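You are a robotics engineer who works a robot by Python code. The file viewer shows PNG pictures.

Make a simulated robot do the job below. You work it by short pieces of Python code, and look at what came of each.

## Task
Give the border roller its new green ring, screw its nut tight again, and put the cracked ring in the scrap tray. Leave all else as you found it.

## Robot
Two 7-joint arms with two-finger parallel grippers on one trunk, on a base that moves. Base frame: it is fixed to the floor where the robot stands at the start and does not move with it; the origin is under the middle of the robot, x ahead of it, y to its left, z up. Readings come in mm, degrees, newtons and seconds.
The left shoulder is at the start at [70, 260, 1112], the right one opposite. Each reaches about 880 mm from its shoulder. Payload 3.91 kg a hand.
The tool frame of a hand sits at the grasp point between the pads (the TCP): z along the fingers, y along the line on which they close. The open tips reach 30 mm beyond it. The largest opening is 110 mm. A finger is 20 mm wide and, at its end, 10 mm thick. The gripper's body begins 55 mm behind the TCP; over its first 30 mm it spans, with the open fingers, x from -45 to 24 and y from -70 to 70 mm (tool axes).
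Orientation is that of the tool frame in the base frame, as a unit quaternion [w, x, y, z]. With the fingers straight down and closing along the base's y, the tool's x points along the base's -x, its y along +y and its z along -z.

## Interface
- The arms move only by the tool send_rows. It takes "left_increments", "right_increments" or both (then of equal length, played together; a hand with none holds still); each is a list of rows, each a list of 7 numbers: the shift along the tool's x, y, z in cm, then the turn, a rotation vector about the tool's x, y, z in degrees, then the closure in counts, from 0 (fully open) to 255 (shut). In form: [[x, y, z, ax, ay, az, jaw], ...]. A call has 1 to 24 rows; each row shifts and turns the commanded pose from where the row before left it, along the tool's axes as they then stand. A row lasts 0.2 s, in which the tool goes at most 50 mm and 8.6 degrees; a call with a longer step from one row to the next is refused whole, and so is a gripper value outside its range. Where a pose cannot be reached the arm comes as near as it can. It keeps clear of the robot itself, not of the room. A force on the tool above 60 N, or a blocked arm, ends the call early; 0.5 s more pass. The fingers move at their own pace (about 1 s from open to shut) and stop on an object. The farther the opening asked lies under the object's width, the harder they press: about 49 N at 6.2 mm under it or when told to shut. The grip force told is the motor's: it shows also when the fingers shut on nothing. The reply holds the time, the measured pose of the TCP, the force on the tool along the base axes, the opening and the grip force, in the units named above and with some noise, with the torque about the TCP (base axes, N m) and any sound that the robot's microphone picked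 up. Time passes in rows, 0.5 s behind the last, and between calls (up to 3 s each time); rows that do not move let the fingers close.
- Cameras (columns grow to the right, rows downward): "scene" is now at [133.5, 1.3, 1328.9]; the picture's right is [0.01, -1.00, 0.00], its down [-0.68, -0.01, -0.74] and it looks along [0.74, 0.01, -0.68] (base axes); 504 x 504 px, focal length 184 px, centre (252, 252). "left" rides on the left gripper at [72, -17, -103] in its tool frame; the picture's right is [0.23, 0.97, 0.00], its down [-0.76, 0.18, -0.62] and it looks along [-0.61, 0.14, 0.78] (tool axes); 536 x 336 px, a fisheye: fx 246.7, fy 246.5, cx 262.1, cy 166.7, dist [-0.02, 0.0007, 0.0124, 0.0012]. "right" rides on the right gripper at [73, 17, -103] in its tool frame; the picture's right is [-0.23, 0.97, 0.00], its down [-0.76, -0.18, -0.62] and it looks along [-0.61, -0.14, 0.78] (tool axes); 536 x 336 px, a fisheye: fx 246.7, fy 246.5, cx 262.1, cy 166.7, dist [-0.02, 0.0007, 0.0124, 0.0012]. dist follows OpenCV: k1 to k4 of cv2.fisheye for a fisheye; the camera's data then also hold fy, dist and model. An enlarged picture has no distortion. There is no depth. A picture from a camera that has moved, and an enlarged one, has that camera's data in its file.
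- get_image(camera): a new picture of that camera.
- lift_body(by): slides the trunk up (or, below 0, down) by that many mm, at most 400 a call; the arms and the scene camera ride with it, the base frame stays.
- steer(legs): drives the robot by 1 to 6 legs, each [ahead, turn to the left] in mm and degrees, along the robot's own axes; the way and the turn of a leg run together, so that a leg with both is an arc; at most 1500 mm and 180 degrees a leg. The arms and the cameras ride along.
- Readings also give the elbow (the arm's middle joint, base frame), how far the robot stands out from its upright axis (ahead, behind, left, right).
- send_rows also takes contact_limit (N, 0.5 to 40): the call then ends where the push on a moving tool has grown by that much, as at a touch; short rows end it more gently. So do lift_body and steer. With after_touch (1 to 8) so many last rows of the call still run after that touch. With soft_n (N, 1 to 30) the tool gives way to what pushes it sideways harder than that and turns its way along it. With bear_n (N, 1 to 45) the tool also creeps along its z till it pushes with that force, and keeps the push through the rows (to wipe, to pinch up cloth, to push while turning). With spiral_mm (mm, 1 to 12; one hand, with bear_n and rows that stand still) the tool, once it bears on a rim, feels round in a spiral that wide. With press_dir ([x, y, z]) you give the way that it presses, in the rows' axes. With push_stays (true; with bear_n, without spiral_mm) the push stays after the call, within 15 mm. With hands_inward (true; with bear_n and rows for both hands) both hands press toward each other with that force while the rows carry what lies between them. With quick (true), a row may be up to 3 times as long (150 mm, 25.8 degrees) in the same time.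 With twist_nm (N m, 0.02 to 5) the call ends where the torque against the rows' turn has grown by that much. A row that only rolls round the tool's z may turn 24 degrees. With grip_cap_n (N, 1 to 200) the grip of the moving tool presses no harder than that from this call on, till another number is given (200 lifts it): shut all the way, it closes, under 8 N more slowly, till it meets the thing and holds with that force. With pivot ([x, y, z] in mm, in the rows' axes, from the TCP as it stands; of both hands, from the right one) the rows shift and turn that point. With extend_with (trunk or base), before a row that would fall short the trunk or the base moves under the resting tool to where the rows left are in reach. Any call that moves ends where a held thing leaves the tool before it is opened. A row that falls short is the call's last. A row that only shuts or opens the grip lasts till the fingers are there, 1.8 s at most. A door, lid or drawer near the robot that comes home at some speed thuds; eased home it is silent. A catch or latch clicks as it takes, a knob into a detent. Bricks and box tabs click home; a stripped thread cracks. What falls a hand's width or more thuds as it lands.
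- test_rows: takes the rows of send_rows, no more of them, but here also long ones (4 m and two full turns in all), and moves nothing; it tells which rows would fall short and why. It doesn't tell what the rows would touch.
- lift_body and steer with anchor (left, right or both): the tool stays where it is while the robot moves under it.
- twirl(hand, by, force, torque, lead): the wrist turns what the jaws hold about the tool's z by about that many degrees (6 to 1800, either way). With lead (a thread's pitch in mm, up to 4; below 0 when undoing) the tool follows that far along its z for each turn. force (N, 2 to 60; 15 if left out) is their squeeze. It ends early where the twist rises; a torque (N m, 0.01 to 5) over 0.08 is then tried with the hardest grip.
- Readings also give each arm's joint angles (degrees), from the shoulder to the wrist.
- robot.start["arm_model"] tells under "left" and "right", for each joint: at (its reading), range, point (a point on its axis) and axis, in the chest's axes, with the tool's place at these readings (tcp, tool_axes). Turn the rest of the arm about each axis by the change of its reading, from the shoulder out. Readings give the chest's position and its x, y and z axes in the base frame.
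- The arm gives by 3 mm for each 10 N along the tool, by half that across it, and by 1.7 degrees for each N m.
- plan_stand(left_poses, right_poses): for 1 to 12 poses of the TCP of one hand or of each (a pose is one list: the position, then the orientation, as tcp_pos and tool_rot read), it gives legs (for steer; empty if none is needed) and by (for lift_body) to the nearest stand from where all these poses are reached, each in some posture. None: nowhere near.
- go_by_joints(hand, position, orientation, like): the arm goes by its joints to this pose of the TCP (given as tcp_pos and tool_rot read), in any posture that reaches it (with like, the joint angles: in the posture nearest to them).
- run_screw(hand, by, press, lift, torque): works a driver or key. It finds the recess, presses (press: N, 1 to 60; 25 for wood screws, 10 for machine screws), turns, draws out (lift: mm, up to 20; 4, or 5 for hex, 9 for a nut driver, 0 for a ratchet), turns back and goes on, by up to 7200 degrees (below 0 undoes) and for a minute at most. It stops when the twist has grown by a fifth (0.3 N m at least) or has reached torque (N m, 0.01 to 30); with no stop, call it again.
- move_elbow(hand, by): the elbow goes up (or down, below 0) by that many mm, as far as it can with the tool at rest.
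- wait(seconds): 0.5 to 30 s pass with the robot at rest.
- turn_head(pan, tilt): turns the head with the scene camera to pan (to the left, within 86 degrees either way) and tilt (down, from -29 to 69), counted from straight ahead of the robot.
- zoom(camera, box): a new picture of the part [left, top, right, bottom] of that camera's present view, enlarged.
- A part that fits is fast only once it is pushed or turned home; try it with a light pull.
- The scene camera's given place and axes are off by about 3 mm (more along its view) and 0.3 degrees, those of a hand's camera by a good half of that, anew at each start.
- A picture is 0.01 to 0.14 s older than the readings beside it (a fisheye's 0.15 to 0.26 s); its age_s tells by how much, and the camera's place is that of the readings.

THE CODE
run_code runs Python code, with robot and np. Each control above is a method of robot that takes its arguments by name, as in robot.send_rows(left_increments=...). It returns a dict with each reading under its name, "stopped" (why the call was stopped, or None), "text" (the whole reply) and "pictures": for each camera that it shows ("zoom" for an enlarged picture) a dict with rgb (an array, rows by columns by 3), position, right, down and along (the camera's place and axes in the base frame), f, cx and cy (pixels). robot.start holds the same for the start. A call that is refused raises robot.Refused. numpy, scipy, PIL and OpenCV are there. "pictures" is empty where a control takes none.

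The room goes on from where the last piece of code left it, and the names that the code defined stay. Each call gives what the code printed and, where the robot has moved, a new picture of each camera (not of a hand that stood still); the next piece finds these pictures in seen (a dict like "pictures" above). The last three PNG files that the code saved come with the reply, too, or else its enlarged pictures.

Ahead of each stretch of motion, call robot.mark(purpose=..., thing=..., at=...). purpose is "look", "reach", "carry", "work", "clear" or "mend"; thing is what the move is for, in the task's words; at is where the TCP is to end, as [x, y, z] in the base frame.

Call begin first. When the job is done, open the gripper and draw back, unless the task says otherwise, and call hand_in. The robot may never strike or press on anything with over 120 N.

Request:
begin()

```text
The code runs in /workdir/runs/start0.
time: 0.0
left_tcp_pos: [557.4, 301.5, 988.0]
left_tool_rot: [-0.001, 0.0, 1.0, 0.0]
left_ft_force: [0.0, 0.4, 0.0]
left_wrist_torque: [0.01, -0.01, 0.03]
left_grip_width: 109.8
left_finger_force: 0.1
left_joint angles: [118.9, 33.8, -112.8, 91.3, -83.6, 23.5, 144.1]
left_elbow: [366.4, 446.2, 1264.0]
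right_tcp_pos: [359.5, -142.4, 1006.5]
right_tool_rot: [0.001, -0.001, 1.0, 0.001]
right_ft_force: [-0.2, 0.4, -0.9]
right_wrist_torque: [0.02, -0.03, 0.03]
right_grip_width: 109.9
right_finger_force: 0.1
right_joint angles: [131.6, 22.4, -105.1, 136.0, -62.6, 27.4, -154.8]
right_elbow: [344.6, -377.0, 1344.0]
trunk travel left (down, up): [-622.0, 318.0]
robot x, y, heading: [2.3, 2.5, 0.2]
stands out: [610.0, 284.0, 527.0, 451.0]
chest position: [-0.8, -0.1, 1110.9]
chest axes: [[1.0, 0.0, -0.0002], [0.0, 1.0, -0.0001], [0.0002, 0.0001, 1.0]]
head pan, tilt: [0.8, 42.5]
at 0 s; pictures: scene, right, left
```

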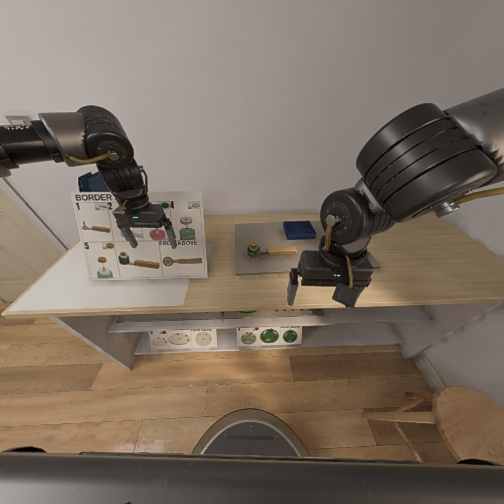

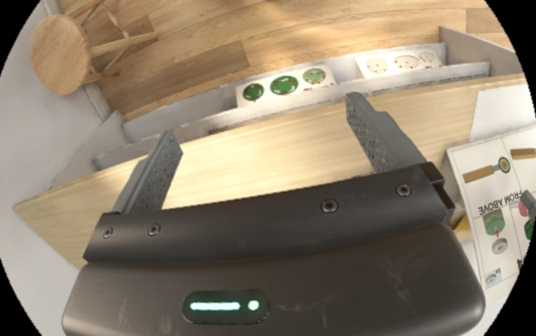

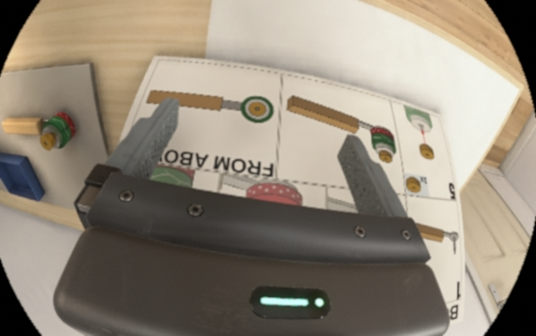

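```python
from PIL import Image
import cv2
def save(p,name):
    Image.fromarray(p['rgb']).save(name)
r=robot.zoom(camera='scene',box=[65,175,215,295]); p=r['pictures']['zoom']; print(p['rgb'].shape, {k:v for k,v in p.items() if k!='rgb'}); save(p,'a.png')
r=robot.zoom(camera='scene',box=[225,205,325,285]); p=r['pictures']['zoom']; save(p,'b.png')
r=robot.zoom(camera='scene',box=[130,290,330,370]); p=r['pictures']['zoom']; save(p,'c.png')
print(robot.start.keys())
print(robot.start['arm_model'])
```

```text
(504, 504, 3) {'position': array([1.3350e+02, 1.3000e+00, 1.3289e+03]), 'right': array([ 1.440e-02, -9.999e-01,  1.000e-04]), 'down': array([-0.6751, -0.0098, -0.7377]), 'along': array([ 0.7376,  0.0106, -0.6752]), 'f': 618.5, 'cx': 628.3, 'cy': 309.1, 'age_s': 0.039}
dict_keys(['stopped', 'text', 'time', 'left_tcp_pos', 'left_tool_rot', 'left_ft_force', 'left_wrist_torque', 'left_grip_width', 'left_finger_force', 'left_joint angles', 'left_elbow', 'right_tcp_pos', 'right_tool_rot', 'right_ft_force', 'right_wrist_torque', 'right_grip_width', 'right_finger_force', 'right_joint angles', 'right_elbow', 'trunk travel left (down, up)', 'robot x, y, heading', 'stands out', 'chest position', 'chest axes', 'head pan, tilt', 'pictures', 'arm_model'])
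{'left': {'at': [118.87, 33.77, -112.81, 91.34, -83.65, 23.53, 144.08], 'range': [[-66.0, 170.0], [-23.0, 147.0], [-147.0, 147.0], [2.0, 144.0], [-84.0, 84.0], [-115.0, 115.0], [-172.0, 172.0]], 'point': [[69.8, 187.7, 0.1], [69.8, 260.1, 0.1], [152.4, 323.2, 45.7], [364.9, 446.7, 149.2], [531.6, 282.6, 138.0], [556.7, 300.7, 67.0], [556.7, 300.7, 12.0]], 'axis': [[0.0, -1.0, -0.0001], [-0.483, -0.0001, 0.8756], [-0.7279, -0.5559, -0.4015], [0.2565, 0.3224, -0.9112], [-0.7425, -0.5379, -0.3993], [-0.5866, 0.8098, 0.0], [-0.0001, 0.0, 1.0]], 'slides': [False, False, False, False, False, False, False], 'tcp': [556.7, 300.7, -123.0], 'tool_axes': [[-1.0, 0.0, -0.0001], [0.0, 1.0, 0.0], [0.0001, 0.0, -1.0]]}, 'right': {'at': [131.65, 22.39, -105.11, 136.0, -62.57, 27.43, -154.77], 'range': [[-66.0, 170.0], [-23.0, 147.0], [-147.0, 147.0], [2.0, 144.0], [-84.0, 84.0], [-115.0, 115.0], [-172.0, 172.0]], 'point': [[69.8, -187.9, 0.1], [69.8, -260.2, 0.1], [148.2, -303.5, 69.8], [345.1, -376.7, 234.2], [326.9, -157.5, 153.9], [359.3, -142.1, 85.2], [359.4, -142.0, 30.2]], 'axis': [[0.0, -1.0, -0.0001], [0.6647, 0.0, -0.7471], [0.6908, -0.3809, 0.6146], [-0.5676, 0.2409, 0.7873], [0.8021, 0.3775, 0.4627], [-0.4263, 0.9046, 0.001], [0.0016, 0.0019, -1.0]], 'slides': [False, False, False, False, False, False, False], 'tcp': [359.6, -141.8, -104.8], 'tool_axes': [[-1.0, 0.0, -0.0016], [0.0, 1.0, 0.0019], [0.0016, 0.0019, -1.0]]}}
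at 0 s; pictures: a.png, b.png, c.png
```

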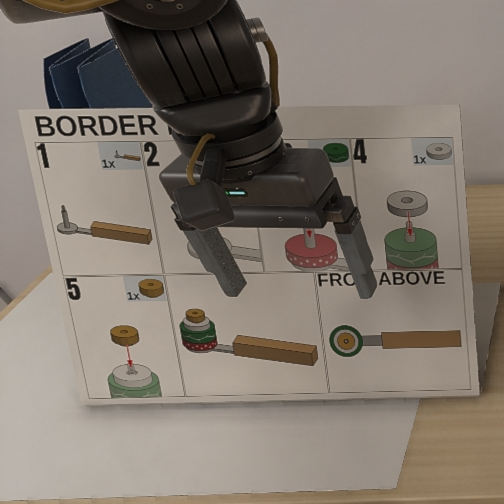

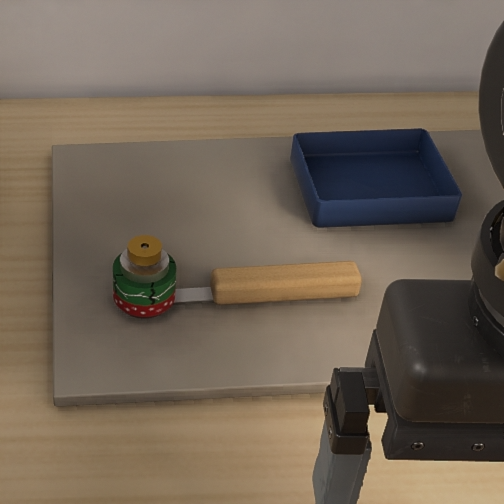

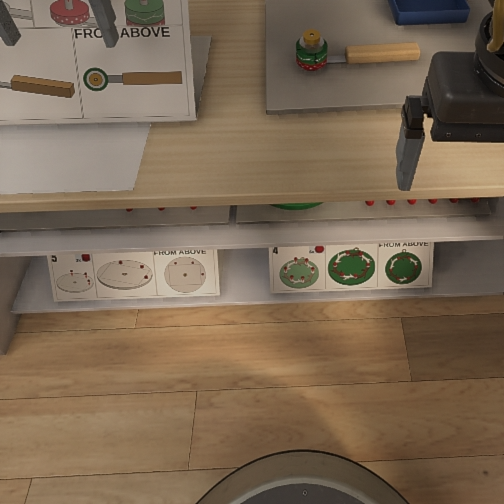

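```python
r=robot.zoom(camera='scene',box=[238,234,270,266]); p=r['pictures']['zoom']; save(p,'a.png'); Z1=p
r=robot.zoom(camera='left',box=[0,60,150,210]); p=r['pictures']['zoom']; save(p,'b.png'); ZL=p
print({k:v for k,v in p.items() if k!='rgb'})
r=robot.zoom(camera='scene',box=[300,180,450,330]); p=r['pictures']['zoom']; save(p,'c.png')
for c in ['left','right','scene']:
    print({k:v for k,v in robot.start['pictures'][c].items() if k!='rgb'})
```

```text
{'position': array([ 485.8,  283.4, 1089.9]), 'right': array([-2.291e-01,  9.734e-01,  7.000e-04]), 'down': array([0.7616, 0.1788, 0.623 ]), 'along': array([ 0.6063,  0.1432, -0.7822]), 'f': 218.9, 'cx': 469.3, 'cy': 469.3, 'age_s': 0.192}
{'position': array([ 485.8,  283.4, 1089.9]), 'right': array([-2.291e-01,  9.734e-01,  7.000e-04]), 'down': array([0.7616, 0.1788, 0.623 ]), 'along': array([ 0.6063,  0.1432, -0.7822]), 'f': 246.7, 'cx': 262.1, 'cy': 166.7, 'fy': 246.5, 'dist': array([-0.02  ,  0.0007,  0.0124,  0.0012]), 'model': 'fisheye', 'age_s': 0.192}
{'position': array([ 286.6, -124.5, 1108.7]), 'right': array([0.2277, 0.9737, 0.0013]), 'down': array([ 0.7607, -0.1788,  0.624 ]), 'along': array([ 0.6078, -0.1411, -0.7814]), 'f': 246.7, 'cx': 262.1, 'cy': 166.7, 'fy': 246.5, 'dist': array([-0.02  ,  0.0007,  0.0124,  0.0012]), 'model': 'fisheye', 'age_s': 0.168}
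{'position': array([1.3350e+02, 1.3000e+00, 1.3289e+03]), 'right': array([ 1.440e-02, -9.999e-01,  1.000e-04]), 'down': array([-0.6751, -0.0098, -0.7377]), 'along': array([ 0.7376,  0.0106, -0.6752]), 'f': 184.1, 'cx': 252.0, 'cy': 252.0, 'age_s': 0.039}
at 0 s; pictures: a.png, b.png, c.png
```

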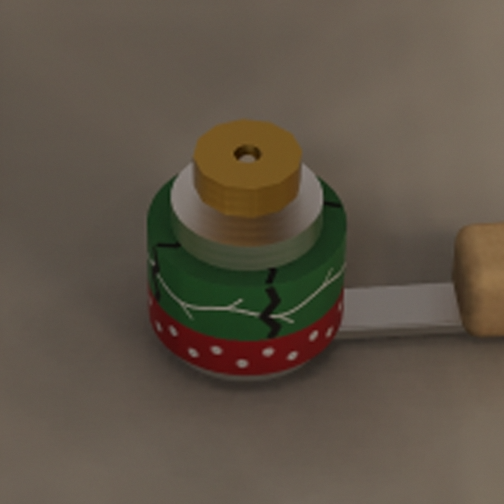

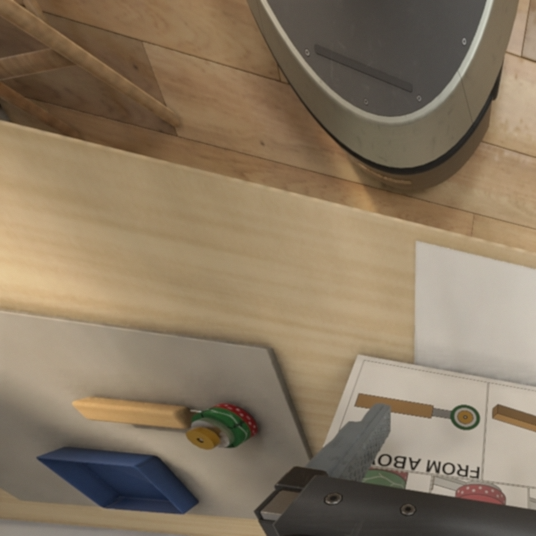

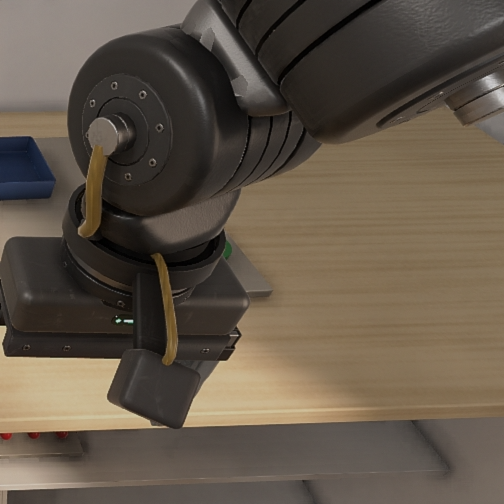

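```python
from scipy.spatial.transform import Rotation as Rot
def ray(p,u,v):
    if p.get('model')=='fisheye':
        K=np.array([[p['f'],0,p['cx']],[0,p['fy'],p['cy']],[0,0,1.]])
        x,y=cv2.fisheye.undistortPoints(np.array([[[u,v]]],float),K,np.array(p['dist'],float))[0,0]
    else:
        x=(u-p['cx'])/p['f']; y=(v-p['cy'])/p['f']
    d=x*np.array(p['right'])+y*np.array(p['down'])+np.array(p['along'])
    return np.array(p['position'],float), d/np.linalg.norm(d)
def proj(p,X):
    X=np.atleast_2d(X)-np.array(p['position'])
    c=np.stack([X@p['right'],X@p['down'],X@p['along']],1)
    if p.get('model')=='fisheye':
        K=np.array([[p['f'],0,p['cx']],[0,p['fy'],p['cy']],[0,0,1.]])
        return cv2.fisheye.distortPoints((c[:,:2]/c[:,2:])[None],K,np.array(p['dist'],float))[0]
    return c[:,:2]/c[:,2:]*p['f']+[p['cx'],p['cy']]
def tri(*rays):
    A=np.zeros((3,3));b=np.zeros(3)
    for o,d in rays:
        M=np.eye(3)-np.outer(d,d);A+=M;b+=M@o
    X=np.linalg.solve(A,b)
    return X,[np.linalg.norm(np.cross(X-o,d)) for o,d in rays]
def onz(p,u,v,z):
    o,d=ray(p,u,v); return o+d*(z-o[2])/d[2]
np.set_printoptions(precision=2,suppress=True)
print(tri(ray(Z1,248,153),ray(ZL,201,439)))
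r=robot.zoom(camera='left',box=[25,98,89,162]); p=r['pictures']['zoom']; save(p,'a.png'); ZL2=p
print({k:v for k,v in p.items() if k!='rgb'})
r=robot.zoom(camera='scene',box=[72,190,142,260]); p=r['pictures']['zoom']; save(p,'b.png')
r=robot.zoom(camera='scene',box=[138,190,208,260]); p=r['pictures']['zoom']; save(p,'c.png')
```

```text
(array([690.34,   2.49, 863.  ]), [np.float64(0.38631302574148435), np.float64(0.3863130257412735)])
{'position': array([ 485.8,  283.4, 1089.9]), 'right': array([-0.23,  0.97,  0.  ]), 'down': array([0.76, 0.18, 0.62]), 'along': array([ 0.61,  0.14, -0.78]), 'f': 811.3, 'cx': 1230.0, 'cy': 455.7, 'age_s': 0.192}
at 0 s; pictures: a.png, b.png, c.png
```

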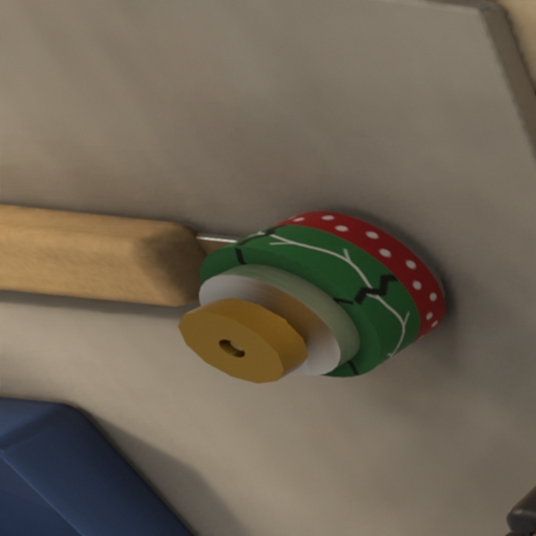

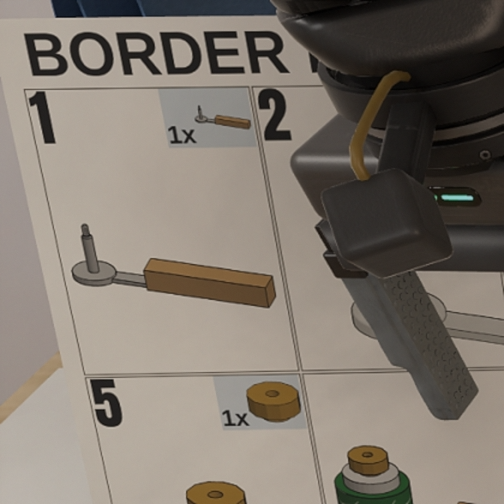

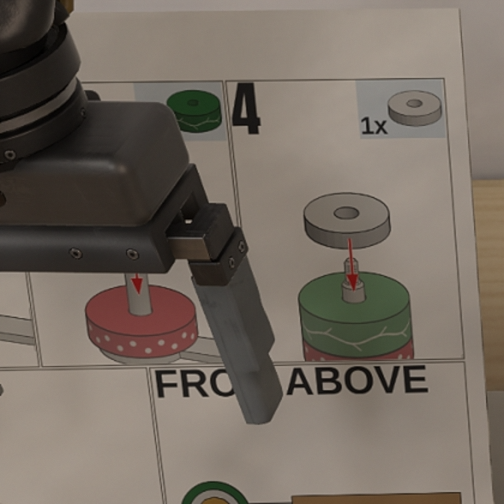

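```python
def zs(box,cam='scene'):
    return robot.zoom(camera=cam,box=box)['pictures']['zoom']
ims=[zs([78,215,114,251]),zs([88,240,128,280]),zs([113,240,163,290]),zs([160,196,205,241])]
print([i['rgb'].shape for i in ims])
Image.fromarray(np.vstack([np.hstack([ims[0]['rgb'],ims[1]['rgb']]),np.hstack([ims[2]['rgb'],ims[3]['rgb']])])).save('a.png')
ims=[zs([360,100,460,200],'left'),zs([130,60,300,230],'left')]
Image.fromarray(np.hstack([ims[0]['rgb'][::-1,::-1],ims[1]['rgb'][::-1,::-1]])).save('b.png')
ims=[zs([60,150,130,220]),zs([275,205,325,255])]
Image.fromarray(np.hstack([ims[0]['rgb'],ims[1]['rgb']])).save('c.png')
```

```text
[(504, 504, 3), (504, 504, 3), (504, 504, 3), (504, 504, 3)]
at 0 s; pictures: a.png, b.png, c.png
```

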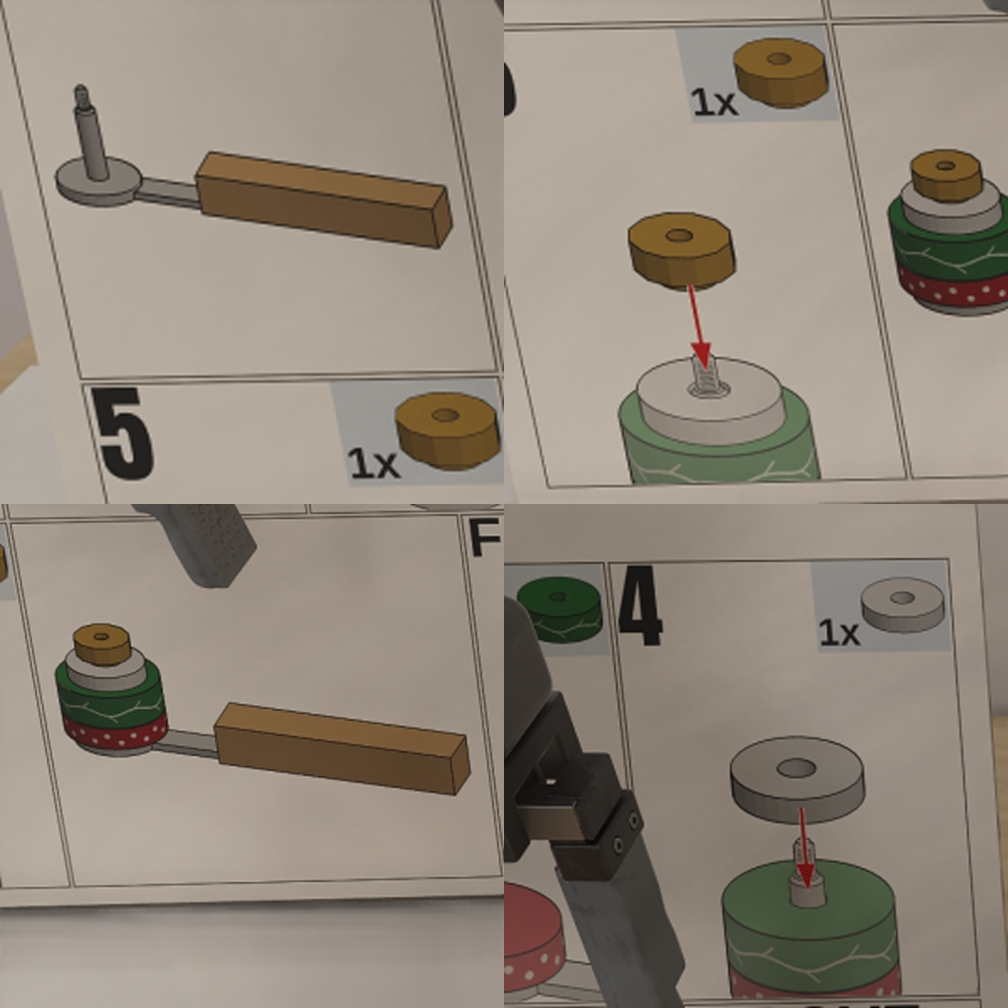

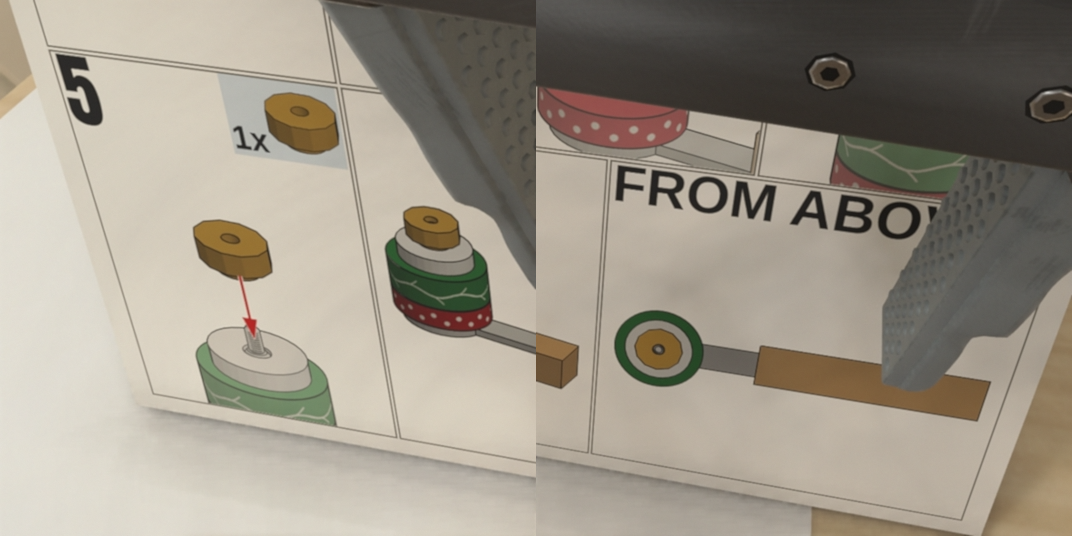

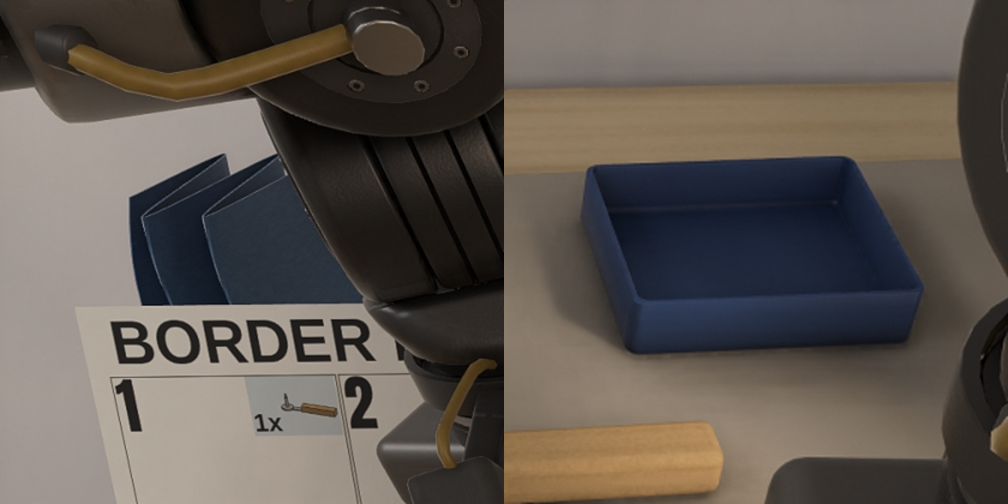

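```python
S1=zs([225,195,325,295])
print('mat corner',tri(ray(S1,55,398),ray(ZL,271,348)))
print('nut top',tri(ray(Z1,248,153.5),ray(ZL2,232,347.5)))
print('tray front-left top',tri(ray(S1,317,200),ray(ZL,156,456)))
print('tray front-right top',tri(ray(S1,460,195),ray(ZL,64,447)), )
S2=zs([65,160,215,310])
print('sheet bottom right',tri(ray(S2,479,395),ray(ZL,359,355)))
def circ(c,r,z,n=90):
    a=np.linspace(0,2*np.pi,n); return np.stack([c[0]+r*np.cos(a),c[1]+r*np.sin(a),np.full(n,z)],1)
def overlay(p,curves,scale=2,col=(0,255,255)):
    im=cv2.resize(p['rgb'],None,fx=scale,fy=scale,interpolation=cv2.INTER_CUBIC).copy()
    for C in curves:
        q=(proj(p,C))*scale
        for a in q:
            if np.all(np.abs(a)<1e5): cv2.circle(im,(int(round(a[0])),int(round(a[1]))),1,col,-1)
    return im
c=(690.3,2.5)
cur=[circ(c,13.5,863),circ(c,13.5,853),circ(c,19,849),circ(c,19,841),circ(c,25.5,841),circ(c,25.5,821),circ(c,25.5,809)]
a=overlay(Z1,cur);b=overlay(ZL2,cur)
Image.fromarray(a).save('a.png');Image.fromarray(b).save('b.png')
ZL3=zs([0,100,110,210],'left'); save(ZL3,'c.png')
```

```text
mat corner (array([586.58,  68.45, 800.95]), [np.float64(0.45685905418107775), np.float64(0.45685905418092143)])
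nut top (array([690.61,   2.36, 863.7 ]), [np.float64(0.45664808727224215), np.float64(0.4566480872719831)])
tray front-left top (array([ 796.24, -150.11,  816.69]), [np.float64(10.320833527237331), np.float64(10.320833527237209)])
tray front-right top (array([ 812.77, -283.27,  812.1 ]), [np.float64(9.690903877690058), np.float64(9.690903877689813)])
sheet bottom right (array([568.49, 170.26, 802.67]), [np.float64(1.5560087641009903), np.float64(1.5560087641009752)])
at 0 s; pictures: a.png, b.png, c.png
```

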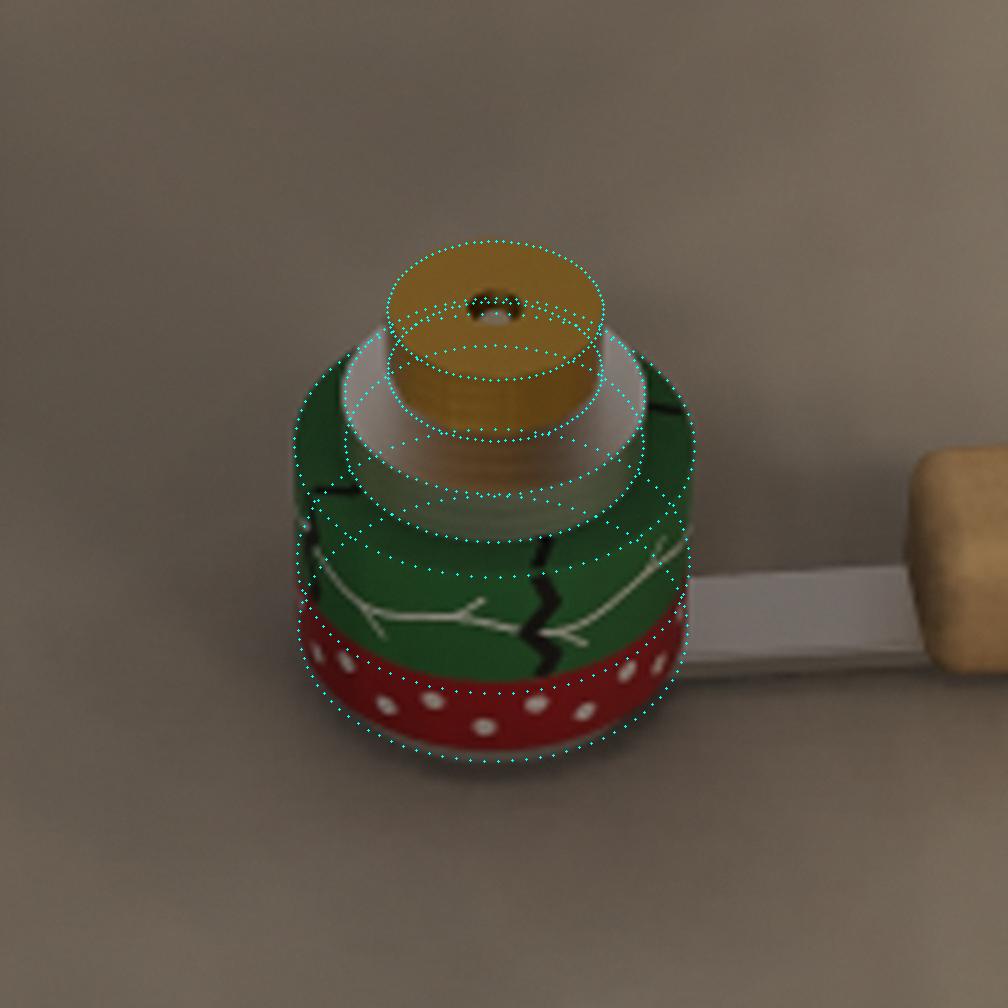

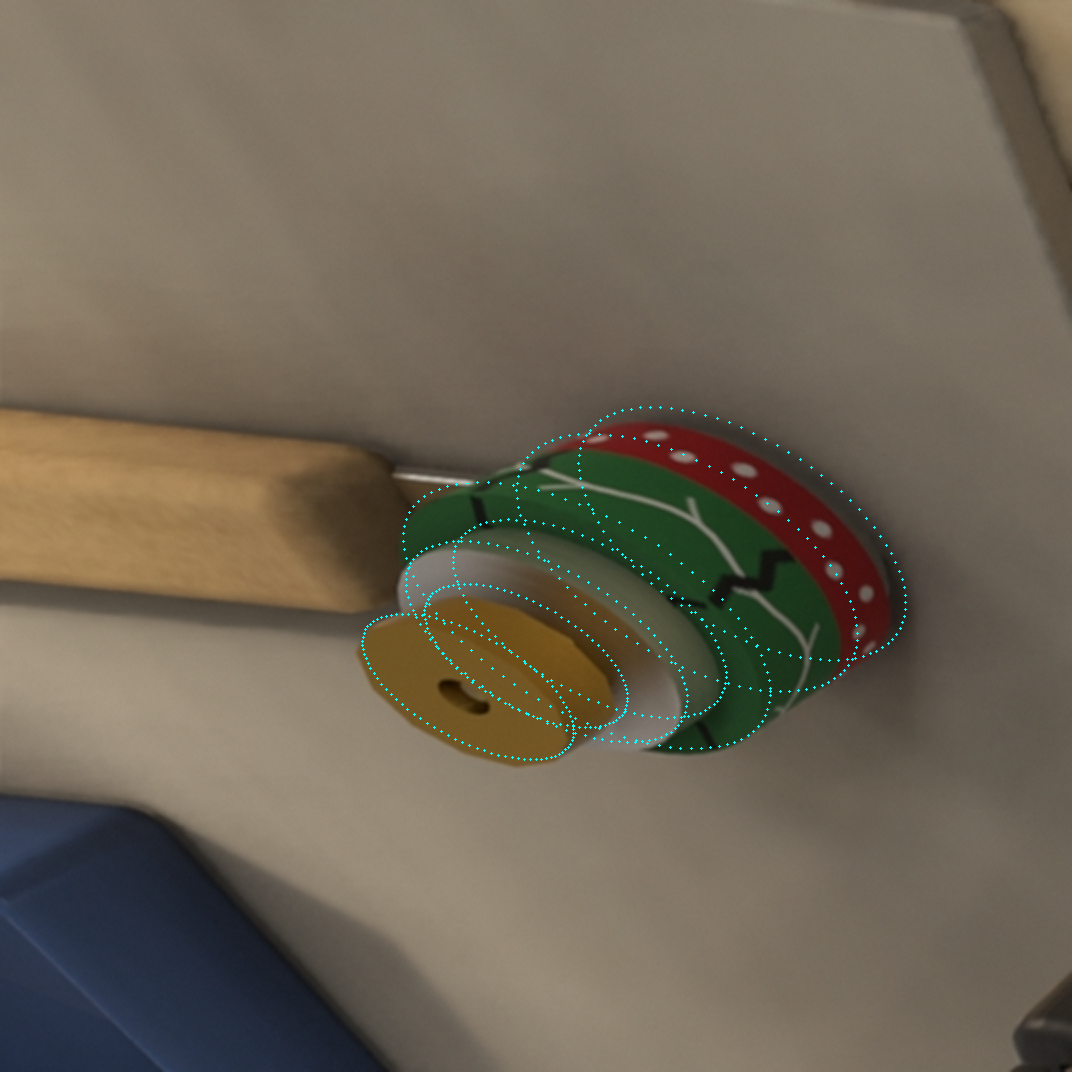

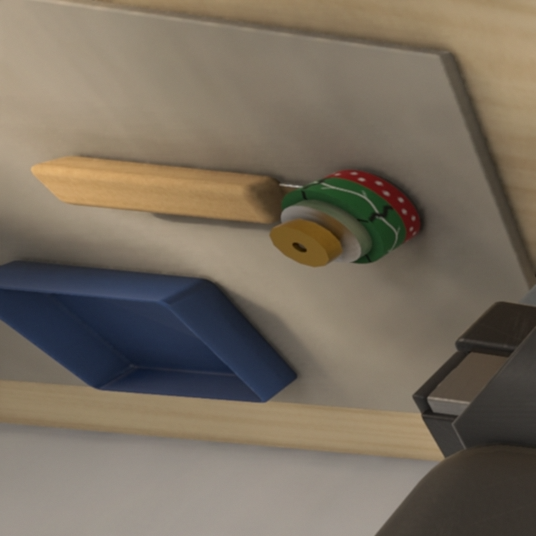

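```python
for nm,a,b in [('FL',(317,200),(167,301)),('BL',(294,132),(262,401)),('BR',(427,129),(98,387)),('FLbot',(314,226),(209,279)),('matFL',(55,398),(441,53))]:
    print(nm,tri(ray(S1,*a),ray(ZL3,*b)))
for uv in [(53,146),(55,398),(330,384),(478,131)]:
    print('mat',onz(S1,*uv,803))
for uv in [(214,268),(358,262),(361,280),(215,286)]:
    print('handle top',onz(S1,*uv,825))
for uv in [(216,304),(360,297)]:
    print('handle bot',onz(S1,*uv,803))
S3=zs([300,180,450,330])
print('mat FR',onz(S3,271,292,803),'ring edge',onz(S3,233,250,815))
print('sheet top right?',[onz(S2,461,104,z) for z in (950,1000,1050)])
print('sheet top left?',[onz(S2,19,105,z) for z in (950,1000,1050)])
print('sheet bot left',onz(S2,87,404,802))
S0=robot.start['pictures']['scene']
print('table edge',onz(S0,250,308,797),onz(S0,10,315,797),onz(S0,500,302,797))
print('wall',onz(S1,200,96,797))
H=zs([262,232,302,272]); save(H,'a.png')
```

```text
FL (array([ 790.03, -148.53,  834.05]), [np.float64(0.12776092642833892), np.float64(0.12776092642855016)])
BL (array([ 894.5 , -139.61,  836.72]), [np.float64(0.02879898950594978), np.float64(0.028798989506014092)])
BR (array([ 914.4 , -272.89,  829.74]), [np.float64(0.9838364011556976), np.float64(0.9838364011556878)])
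FLbot (array([ 790.03, -149.62,  805.97]), [np.float64(0.7866517296095393), np.float64(0.7866517296095773)])
matFL (array([585.12,  67.69, 804.1 ]), [np.float64(0.5896218364493198), np.float64(0.5896218364494646)])
mat [917.55  96.29 803.  ]
mat [585.36  68.03 803.  ]
mat [ 602.18 -138.14  803.  ]
mat [ 951.31 -338.81  803.  ]
handle top [708.43 -54.57 825.  ]
handle top [ 717.71 -174.32  825.  ]
handle top [ 695.39 -173.14  825.  ]
handle top [686.44 -54.33 825.  ]
handle bot [688.59 -56.52 803.  ]
handle bot [ 698.77 -176.46  803.  ]
mat FR [ 629.41 -491.82  803.  ] ring edge [ 687.28 -469.21  815.  ]
sheet top right? [array([976.1 , 251.48, 950.  ]), array([ 864.91,  218.47, 1000.  ]), array([ 753.72,  185.45, 1050.  ])]
sheet top left? [array([963.65, 877.66, 950.  ]), array([ 854.1 ,  762.02, 1000.  ]), array([ 744.56,  646.37, 1050.  ])]
sheet bot left [548.76 592.16 802.  ]
table edge [448.11  12.23 797.  ] [413.07 758.99 797.  ] [ 482.04 -812.28  797.  ]
wall [1026.12  -55.9   797.  ]
at 0 s; pictures: a.png
```

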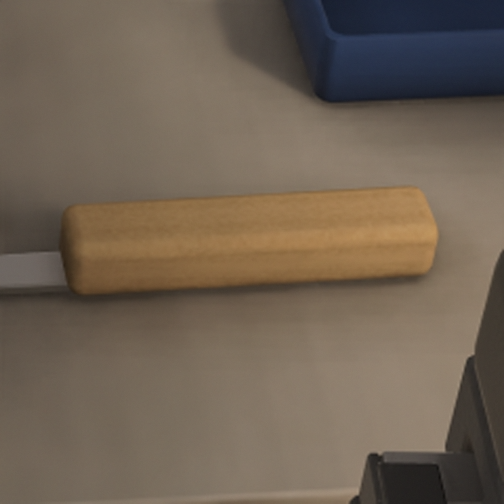

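```python
from scipy.optimize import least_squares
AM=robot.start['arm_model']
def fk(side,q,chest=np.array([-0.8,-0.1,1110.9]),pts=False):
    m=AM[side]; R=np.eye(3); t=np.zeros(3); P=[]
    for i in range(7):
        p=np.array(m['point'][i]); a=np.array(m['axis'][i]); a=a/np.linalg.norm(a)
        P.append(R@p+t+chest)
        Ri=Rot.from_rotvec(a*np.radians(q[i]-m['at'][i])).as_matrix()
        t=R@(p-Ri@p)+t; R=R@Ri
    pos=R@np.array(m['tcp'])+t+chest; Rt=R@np.array(m['tool_axes']).T
    return (pos,Rt,P) if pts else (pos,Rt)
def ik(side,pos,Rt,chest,q0=None):
    m=AM[side]; rg=np.array(m['range']); mid=rg.mean(1); half=(rg[:,1]-rg[:,0])/2
    def f(q):
        p,R=fk(side,q,chest)
        return np.r_[p-pos,200*Rot.from_matrix(R@Rt.T).as_rotvec(),1.0*((q-mid)/half)[:6]**4]
    lo=rg[:,0].copy();hi=rg[:,1].copy();lo[6]=-400;hi[6]=400
    s=least_squares(f,np.clip(m['at'] if q0 is None else q0,lo+.1,hi-.1),bounds=(lo,hi))
    return s.x,np.linalg.norm(s.fun[:6])
R0=np.diag([-1.,1,-1])
def Rz(d): return Rot.from_euler('z',d,degrees=True).as_matrix()
def Rx(d): return Rot.from_euler('x',d,degrees=True).as_matrix()
def Ry(d): return Rot.from_euler('y',d,degrees=True).as_matrix()
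def quat(R):
    x,y,z,w=Rot.from_matrix(R).as_quat(); return [w,x,y,z]
def mat(q): return Rot.from_quat([q[1],q[2],q[3],q[0]]).as_matrix()
# right hand on handle: camera away from axle (tool x -> -y), leaning away
Rh=Rz(5)@Rx(35)@Rz(90)@R0
print(Rh)
poses={'L nut':('left',[690.6,2.4,882],R0),'R handle':('right',[703,-160,838],Rh),'R axle':('right',[690.6,2.4,860],Rz(45)@R0),'R axle hi':('right',[690.6,2.4,930],Rz(45)@R0),'R tray':('right',[845,-210,845],Rz(30)@R0),'R new':('right',[687,-445,838],Rz(30)@R0)}
for dx,dz in [(100,50),(100,100),(100,150),(130,100),(130,150),(130,200)]:
    ch=np.array([-0.8+dx,-0.1,1110.9+dz]); print(dx,dz)
    for k,(s,p,R) in poses.items():
        q,e=ik(s,np.array(p,float),R,ch); print('  ',k,q.round(0),round(e,1))
print(robot.plan_stand(left_poses=[list(v[1])+quat(v[2]) for v in poses.values() if v[0]=='left'],right_poses=[list(v[1])+quat(v[2]) for v in poses.values() if v[0]=='right'])['text'])
print([onz(S0,250,409,z) for z in (200,250,300,350)])
```

```text
[[ 0.07 -1.   -0.05]
 [-0.82 -0.09  0.57]
 [-0.57  0.   -0.82]]
100 50
   L nut [ 101.   -9. -121.   63.  -66.   24.  164.] 0.0
   R handle [  84.   30.  -99.   74.  -53.   25. -316.] 0.0
   R axle [  98.  -10. -120.   60.  -66.   22. -243.] 0.0
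   R axle hi [ 107.   -9. -122.   64.  -65.   30. -240.] 0.0
   R tray [  90.   -3. -147.   22.  -53.   49. -254.] 22.0
   R new [  97.   42. -120.   71.  -67.   13. -270.] 0.0
100 100
   L nut [  94.   -9. -119.   58.  -66.   19.  160.] 0.0
   R handle [  78.   28.  -98.   68.  -53.   24. -322.] 0.0
   R axle [  91.  -10. -119.   54.  -66.   17. -247.] 0.0
   R axle hi [ 101.   -9. -121.   61.  -66.   24. -242.] 0.0
   R tray [  85.   -3. -147.   20.  -48.   46. -253.] 26.4
   R new [  89.   41. -116.   66.  -66.   10. -273.] 0.0
100 150
   L nut [  87.  -10. -118.   51.  -66.   15.  155.] 0.0
   R handle [  72.   25.  -96.   60.  -52.   23. -328.] 0.0
   R axle [  84.  -12. -117.   46.  -67.   13. -253.] 0.0
   R axle hi [  94.  -10. -119.   57.  -66.   19. -245.] 0.0
   R tray [  80.   -3. -147.   18.  -43.   43. -251.] 33.7
   R new [  81.   39. -111.   60.  -64.    7. -277.] 0.0
130 100
   L nut [  96.   -6. -118.   69.  -65.   15.  168.] 0.0
   R handle [  76.   33.  -96.   78.  -52.   18. -318.] 0.0
   R axle [  92.   -7. -117.   66.  -65.   13. -239.] 0.0
   R axle hi [ 102.   -7. -119.   72.  -65.   20. -235.] 0.0
   R tray [  85.   -4. -147.   22.  -53.   47. -254.] 8.1
   R new [  90.   46. -115.   76.  -65.    6. -269.] 0.0
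130 150
   L nut [  89.   -7. -116.   64.  -66.   10.  163.] 0.0
   R handle [  70.   30.  -94.   71.  -51.   18. -324.] 0.0
   R axle [  85.   -8. -116.   59.  -66.    8. -245.] 0.0
   R axle hi [  95.   -7. -118.   68.  -65.   15. -238.] 0.0
   R tray [  80.   -4. -147.   19.  -47.   44. -252.] 15.0
   R new [  82.   45. -110.   70.  -63.    3. -273.] 0.0
130 200
   L nut [  81.   -8. -114.   55.  -66.    5.  156.] 0.0
   R handle [  65.   27.  -92.   61.  -51.   18. -331.] 0.0
   R axle [  77.  -10. -113.   49.  -66.    3. -253.] 0.0
   R axle hi [  88.   -8. -116.   62.  -66.   10. -242.] 0.0
   R tray [  75.   -4. -147.   17.  -42.   41. -250.] 25.0
   R new [  73.   42. -105.   62.  -61.    1. -278.] 0.0
legs: [[0.0, 18.4], [237.2, 0.0], [0.0, -18.4]]
by: 0.0
[array([273.47,  12.64, 200.  ]), array([267.27,  12.14, 250.  ]), array([261.07,  11.64, 300.  ]), array([254.87,  11.14, 350.  ])]
at 0 s; pictures: scene
```

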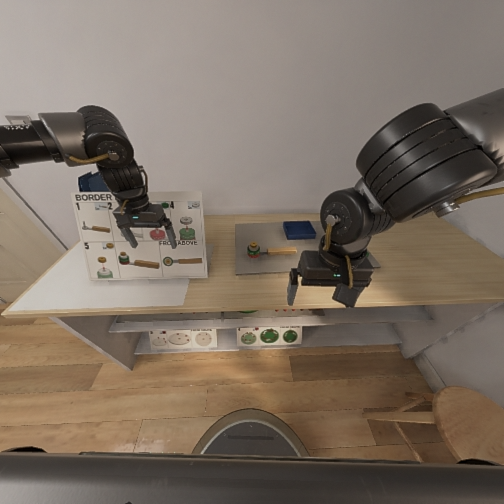

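```python
Rh=Rz(5)@Rx(30)@Rz(-90)@R0
poses={'L nut':('left',[690.6,2.4,882],Rz(-120)@R0),'L park':('left',[600,110,1000],Rz(-120)@R0),'R handle':('right',[703,-160,838],Rh),'R axle':('right',[690.6,2.4,860],Rz(-90)@R0),'R axle hi':('right',[690.6,2.4,930],Rz(-90)@R0),'R tray':('right',[845,-210,845],Rz(-90)@R0),'R new':('right',[687,-445,838],Rz(-90)@R0)}
for dx,dz in [(170,0),(190,0),(190,80)]:
    ch=np.array([-0.8+dx,-0.1,1110.9+dz]); print(dx,dz)
    for k,(s,p,R) in poses.items():
        q,e=ik(s,np.array(p,float),R,ch); print('  ',k,q.round(0),round(e,1),fk(s,q,ch,True)[2][3].round(0))
def seg(a,b,n=25): return np.linspace(a,b,n)
def fingers(pos,R,w):
    out=[]
    for s in (-1,1):
        y=s*w/2
        for a,b in [((-10,y,30),(10,y,30)),((10,y,30),(10,y,0)),((-10,y,30),(-10,y,0)),((10,y,30),(10,y+s*10,30))]:
            out.append(seg(np.array(a,float),np.array(b,float))@R.T+pos)
    return out
st=robot.start
for side,boxes,fn in [('right',[[130,110,210,190],[325,80,405,160]],'a.png'),('left',[[120,85,200,165],[320,120,400,200]],'b.png')]:
    F=fingers(np.array(st[side+'_tcp_pos']),mat(st[side+'_tool_rot']),st[side+'_grip_width'])
    Image.fromarray(np.hstack([overlay(zs(b,side),F,scale=1) for b in boxes])).save(fn)
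```

```text
170 0
   L nut [ 111.   -3. -117.   87.  -63.   22.   61.] 0.0 [ 596.  210. 1231.]
   L park [ 130.   16. -113.  119.  -61.   28.   73.] 0.0 [ 531.  335. 1342.]
   R handle [  91.   38. -100.   99.  -55.   16. -121.] 0.0 [ 557. -468. 1112.]
   R axle [ 108.   -4. -117.   86.  -63.   20.  -90.] 0.0 [ 601. -205. 1211.]
   R axle hi [ 117.   -4. -117.   87.  -63.   28.  -89.] 0.0 [ 580. -206. 1268.]
   R tray [ 100.    7. -127.   50.  -68.   31. -135.] 0.0 [ 615. -284. 1161.]
   R new [ 109.   52. -124.   94.  -70.   10. -139.] 0.0 [ 484. -543. 1177.]
190 0
   L nut [ 111.   -3. -116.   92.  -62.   20.   65.] 0.0 [ 615.  215. 1235.]
   L park [ 131.   16. -111.  123.  -61.   28.   77.] 0.0 [ 548.  338. 1344.]
   R handle [  91.   40. -100.  104.  -55.   14. -118.] 0.0 [ 570. -478. 1110.]
   R axle [ 108.   -3. -116.   91.  -63.   18.  -86.] 0.0 [ 620. -210. 1216.]
   R axle hi [ 118.   -3. -116.   92.  -62.   27.  -85.] 0.0 [ 599. -212. 1273.]
   R tray [ 102.   11. -125.   60.  -67.   26. -130.] 0.0 [ 630. -310. 1172.]
   R new [ 110.   55. -125.   99.  -70.    8. -137.] 0.0 [ 490. -554. 1177.]
190 80
   L nut [ 100.   -3. -116.   88.  -63.   11.   62.] 0.0 [ 632.  212. 1245.]
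   L park [ 120.   14. -114.  125.  -61.   15.   78.] 0.0 [ 589.  327. 1367.]
   R handle [  79.   38.  -97.   97.  -53.    8. -127.] 0.0 [ 569. -470. 1128.]
   R axle [  97.   -4. -116.   86.  -64.    9.  -90.] 0.0 [ 633. -206. 1223.]
   R axle hi [ 107.   -4. -116.   90.  -63.   17.  -86.] 0.0 [ 623. -209. 1287.]
   R tray [  92.   11. -120.   53.  -66.   19. -134.] 0.0 [ 636. -303. 1187.]
   R new [  95.   55. -117.   94.  -67.    1. -141.] 0.0 [ 500. -553. 1196.]
at 0 s; pictures: a.png, b.png
```

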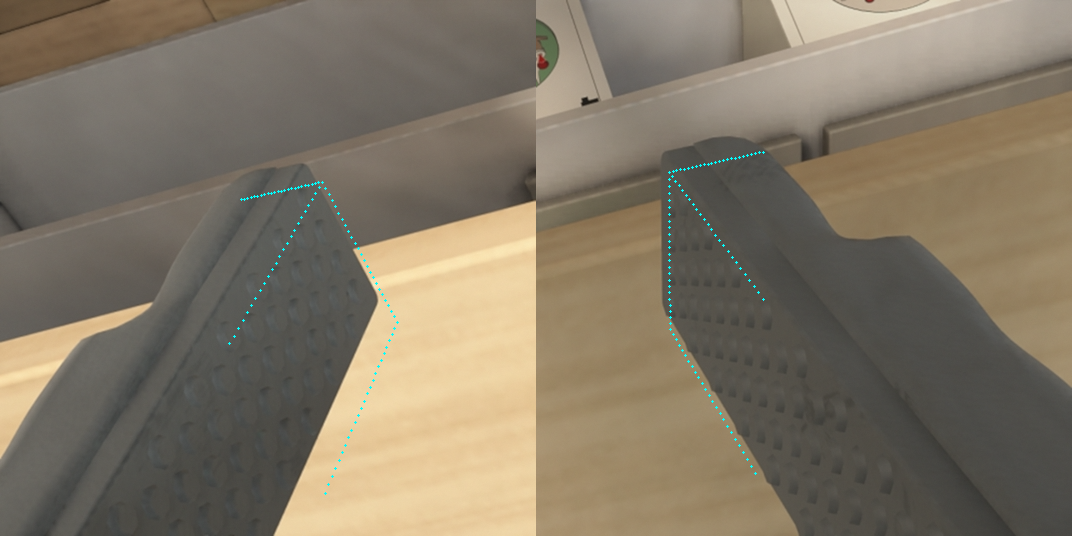

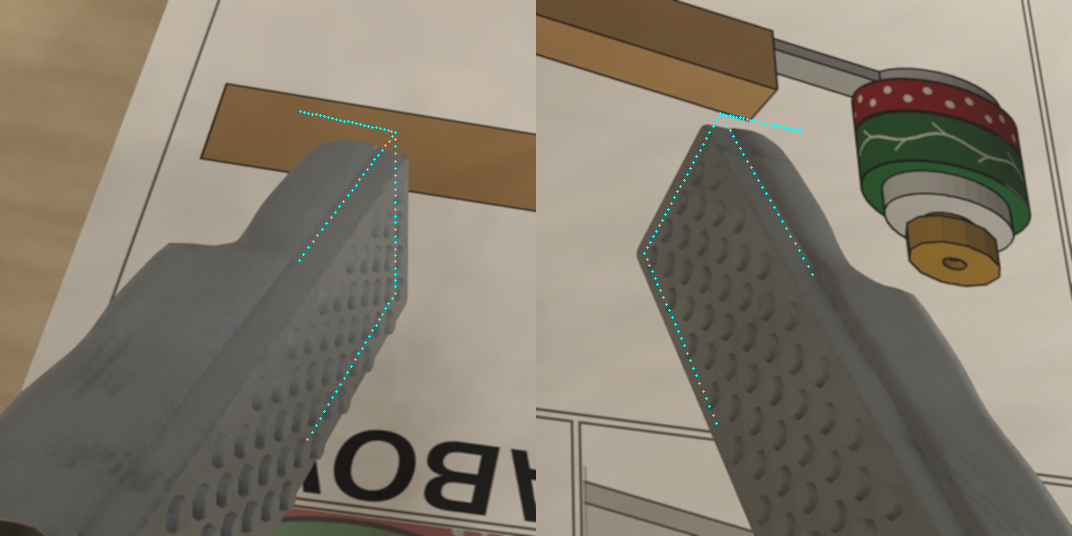

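```python
from scipy.spatial.transform import Slerp
from scipy.ndimage import gaussian_filter1d
last=dict(robot.start); JAW={'left':0,'right':0}
def cnt(w): return float(np.clip(255*(1-w/110.),0,255))
def cur(side): return np.array(last[side+'_tcp_pos'],float),mat(last[side+'_tool_rot'])
def dense(p0,R0_,j0,wps,blend=25,step=40,dstep=8.2):
    # wps: list of (pos,R or None,jaw or None); rounded corners
    P=[p0];Rs=[R0_];J=[j0]
    for w in wps:
        P.append(np.array(w[0],float));Rs.append(Rs[-1] if w[1] is None else w[1]);J.append(J[-1] if w[2] is None else w[2])
    P=np.array(P);n=len(P)-1
    sl=Slerp(np.arange(n+1),Rot.from_matrix(np.array(Rs)))
    t=np.linspace(0,n,200*n+1)
    pos=np.stack([np.interp(t,np.arange(n+1),P[:,k]) for k in range(3)],1)
    L=np.linalg.norm(np.diff(P,axis=0),axis=1)+1e-6
    for i in range(1,n):
        b=blend[i-1] if hasattr(blend,'__len__') else blend
        fa=min(b/L[i-1],.5);fb=min(b/L[i],.5)
        A=P[i]+(P[i-1]-P[i])*fa;B=P[i]+(P[i+1]-P[i])*fb
        m=(t>i-fa)&(t<i+fb)
        u=np.interp(t[m],[i-fa,i,i+fb],[0,.5,1])[:,None]
        pos[m]=(1-u)**2*A+2*u*(1-u)*P[i]+u**2*B
    rot=sl(t)
    d=np.linalg.norm(np.diff(pos,axis=0),axis=1)/step
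    a=np.degrees((rot[1:]*rot[:-1].inv()).magnitude())/dstep
    s=np.r_[0,np.cumsum(np.maximum(d,a)+1e-9)]
    return dict(t=t,pos=pos,sl=sl,s=s,J=J,n=n,p0=p0,R0=R0_)
def prof(N,ramp=2):
    w=np.array([min(1,(i+1)/(ramp+1),(N-i)/(ramp+1)) for i in range(N)]); return w
def need(D):
    N=2
    while prof(N).sum()<D['s'][-1]: N+=1
    return N
def rows_of(D,N):
    w=prof(N); ss=np.cumsum(w)/w.sum()*D['s'][-1]
    p,R=D['p0'],D['R0'];rows=[]
    for s in ss:
        t=min(np.interp(s,D['s'],D['t']),D['n'])
        q=np.array([np.interp(t,D['t'],D['pos'][:,k]) for k in range(3)]);Q=D['sl'](t).as_matrix()
        j=np.interp(t,np.arange(D['n']+1),D['J'])
        rows.append([float(x) for x in np.r_[R.T@(q-p)/10,Rot.from_matrix(R.T@Q).as_rotvec(degrees=True),round(j)]]);p,R=q,Q
    return rows
def plan(left=None,right=None,N=None,**kw):
    Ds={s:dense(*cur(s),JAW[s],w,**kw) for s,w in (('left',left),('right',right)) if w}
    N=max([need(D) for D in Ds.values()]+[N or 0])
    return {s+'_increments':rows_of(D,N) for s,D in Ds.items()}
def show(r,sides=('left','right')):
    print('t',r['time'],'stopped:',r['stopped'])
    for s in sides:
        R=mat(r[s+'_tool_rot'])
        print(' ',s,np.array(r[s+'_tcp_pos']),'z',R[:,2].round(3).tolist(),'yaw %.1f'%np.degrees(np.arctan2(-R[0,1],R[1,1])),'F',np.array(r[s+'_ft_force']),'T',np.array(r[s+'_wrist_torque']),'w',r[s+'_grip_width'],'gf',r[s+'_finger_force'],'q',np.array(r[s+'_joint angles']).round(0))
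    known=('time','left_','right_','trunk travel','stands out','chest axes','head pan')
    for l in r['text'].split('\n'):
        if not l.startswith(known) or 'mean' in l: print('  |',l)
def upd(r):
    last.update({k:v for k,v in r.items() if k!='pictures'}); return r
def send(rows,**kw):
    r=upd(robot.send_rows(**rows,**kw))
    for k,v in rows.items(): JAW[k.split('_')[0]]=v[-1][6]
    show(r,[k.split('_')[0] for k in rows]); return r
Rh=Rz(5)@Rx(35)@Rz(-90)@R0
RL=Rz(-175)@R0
pre=np.array([703,-160,839.])-110*Rh[:,2]
P1=plan(left=[([510,2,985],RL,cnt(60))],right=[(pre-[180,0,0],Rh,cnt(60))])
print(len(P1['left_increments']))
print(robot.test_rows(**P1)['text'])
```

```text
24
every row is in reach
at 0 s; pictures: scene
```

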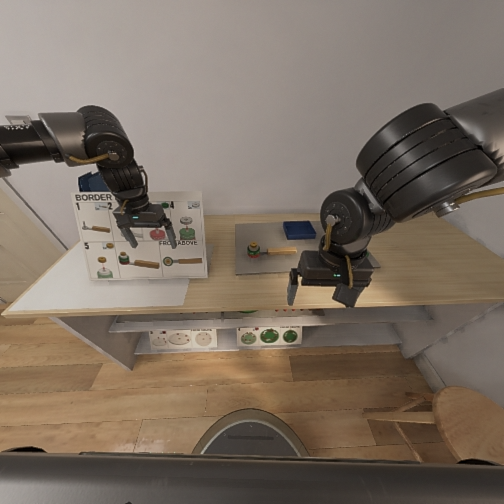

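```python
robot.mark(purpose='reach',thing="the border roller's nut and handle",at=[690,2,985])
r=send(P1)
```

```text
t 5.7 stopped: None
  left [509.4   0.3 985.8] z [0.0, -0.002, -1.0] yaw -175.0 F [0.5 0.  0.8] T [ 0.03 -0.04 -0.06] w 58.8 gf 0.0 q [ 129.   -5. -125.   91.  -50.   38.   13.]
  right [ 527.9 -221.9  930. ] z [-0.049, 0.571, -0.819] yaw -85.2 F [ 0.3  0.  -0.1] T [ 0.    0.01 -0.02] w 58.7 gf 0.1 q [ 107.   47. -110.  102.  -51.   31. -120.]
  | left joints allow a turn about the tool's z of: [200.0, -170.0]
  | right joints allow a turn about the tool's z of: [300.0, -60.0]
  | robot x, y, heading: [2.3, 2.5, 0.2]
  | chest position: [-0.8, -0.4, 1110.5]
at 6 s; pictures: scene, right, left
```

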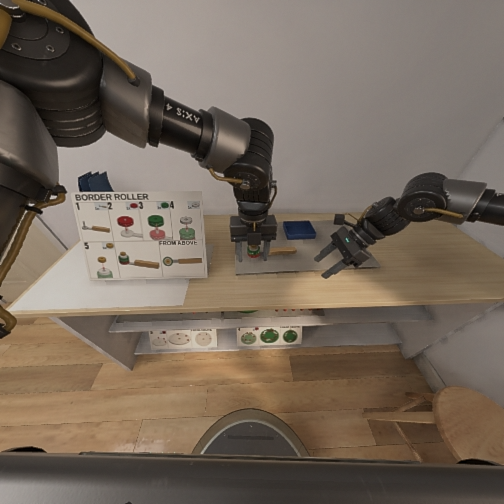

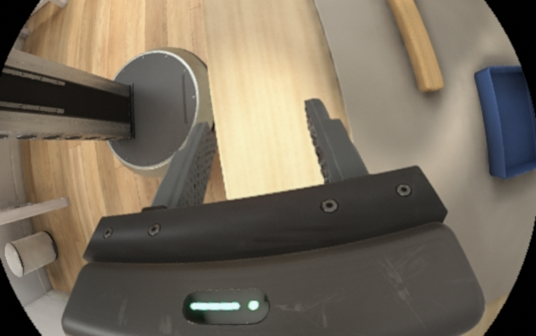

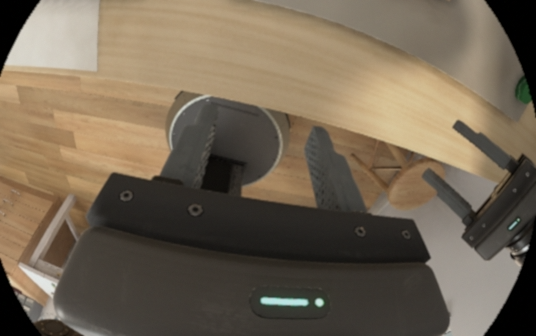

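```python
A1=dict(seen); A1r=dict(last)
save(zs([108,196,178,246]),'a.png')
robot.mark(purpose='reach',thing="the border roller",at=[690,2,985])
r=upd(robot.steer(legs=[[180,0]])); show(r)
```

```text
t 7.3 stopped: None
  left [688.7   2.1 989.2] z [0.002, -0.002, -1.0] yaw -174.8 F [-0.8  0.4 -0.8] T [ 0.01 -0.05  0.01] w 58.8 gf 0.0 q [ 129.   -5. -125.   91.  -50.   38.   13.]
  right [ 706.7 -221.7  931.4] z [-0.05, 0.57, -0.82] yaw -84.9 F [-0.5  0.8  0.2] T [-0.02 -0.05 -0.01] w 58.7 gf 0.1 q [ 107.   47. -110.  102.  -51.   31. -120.]
  | robot x, y, heading: [178.0, -1.7, 0.2]
  | chest position: [177.9, 0.4, 1112.1]
at 7 s; pictures: scene, right, left, a.png
```

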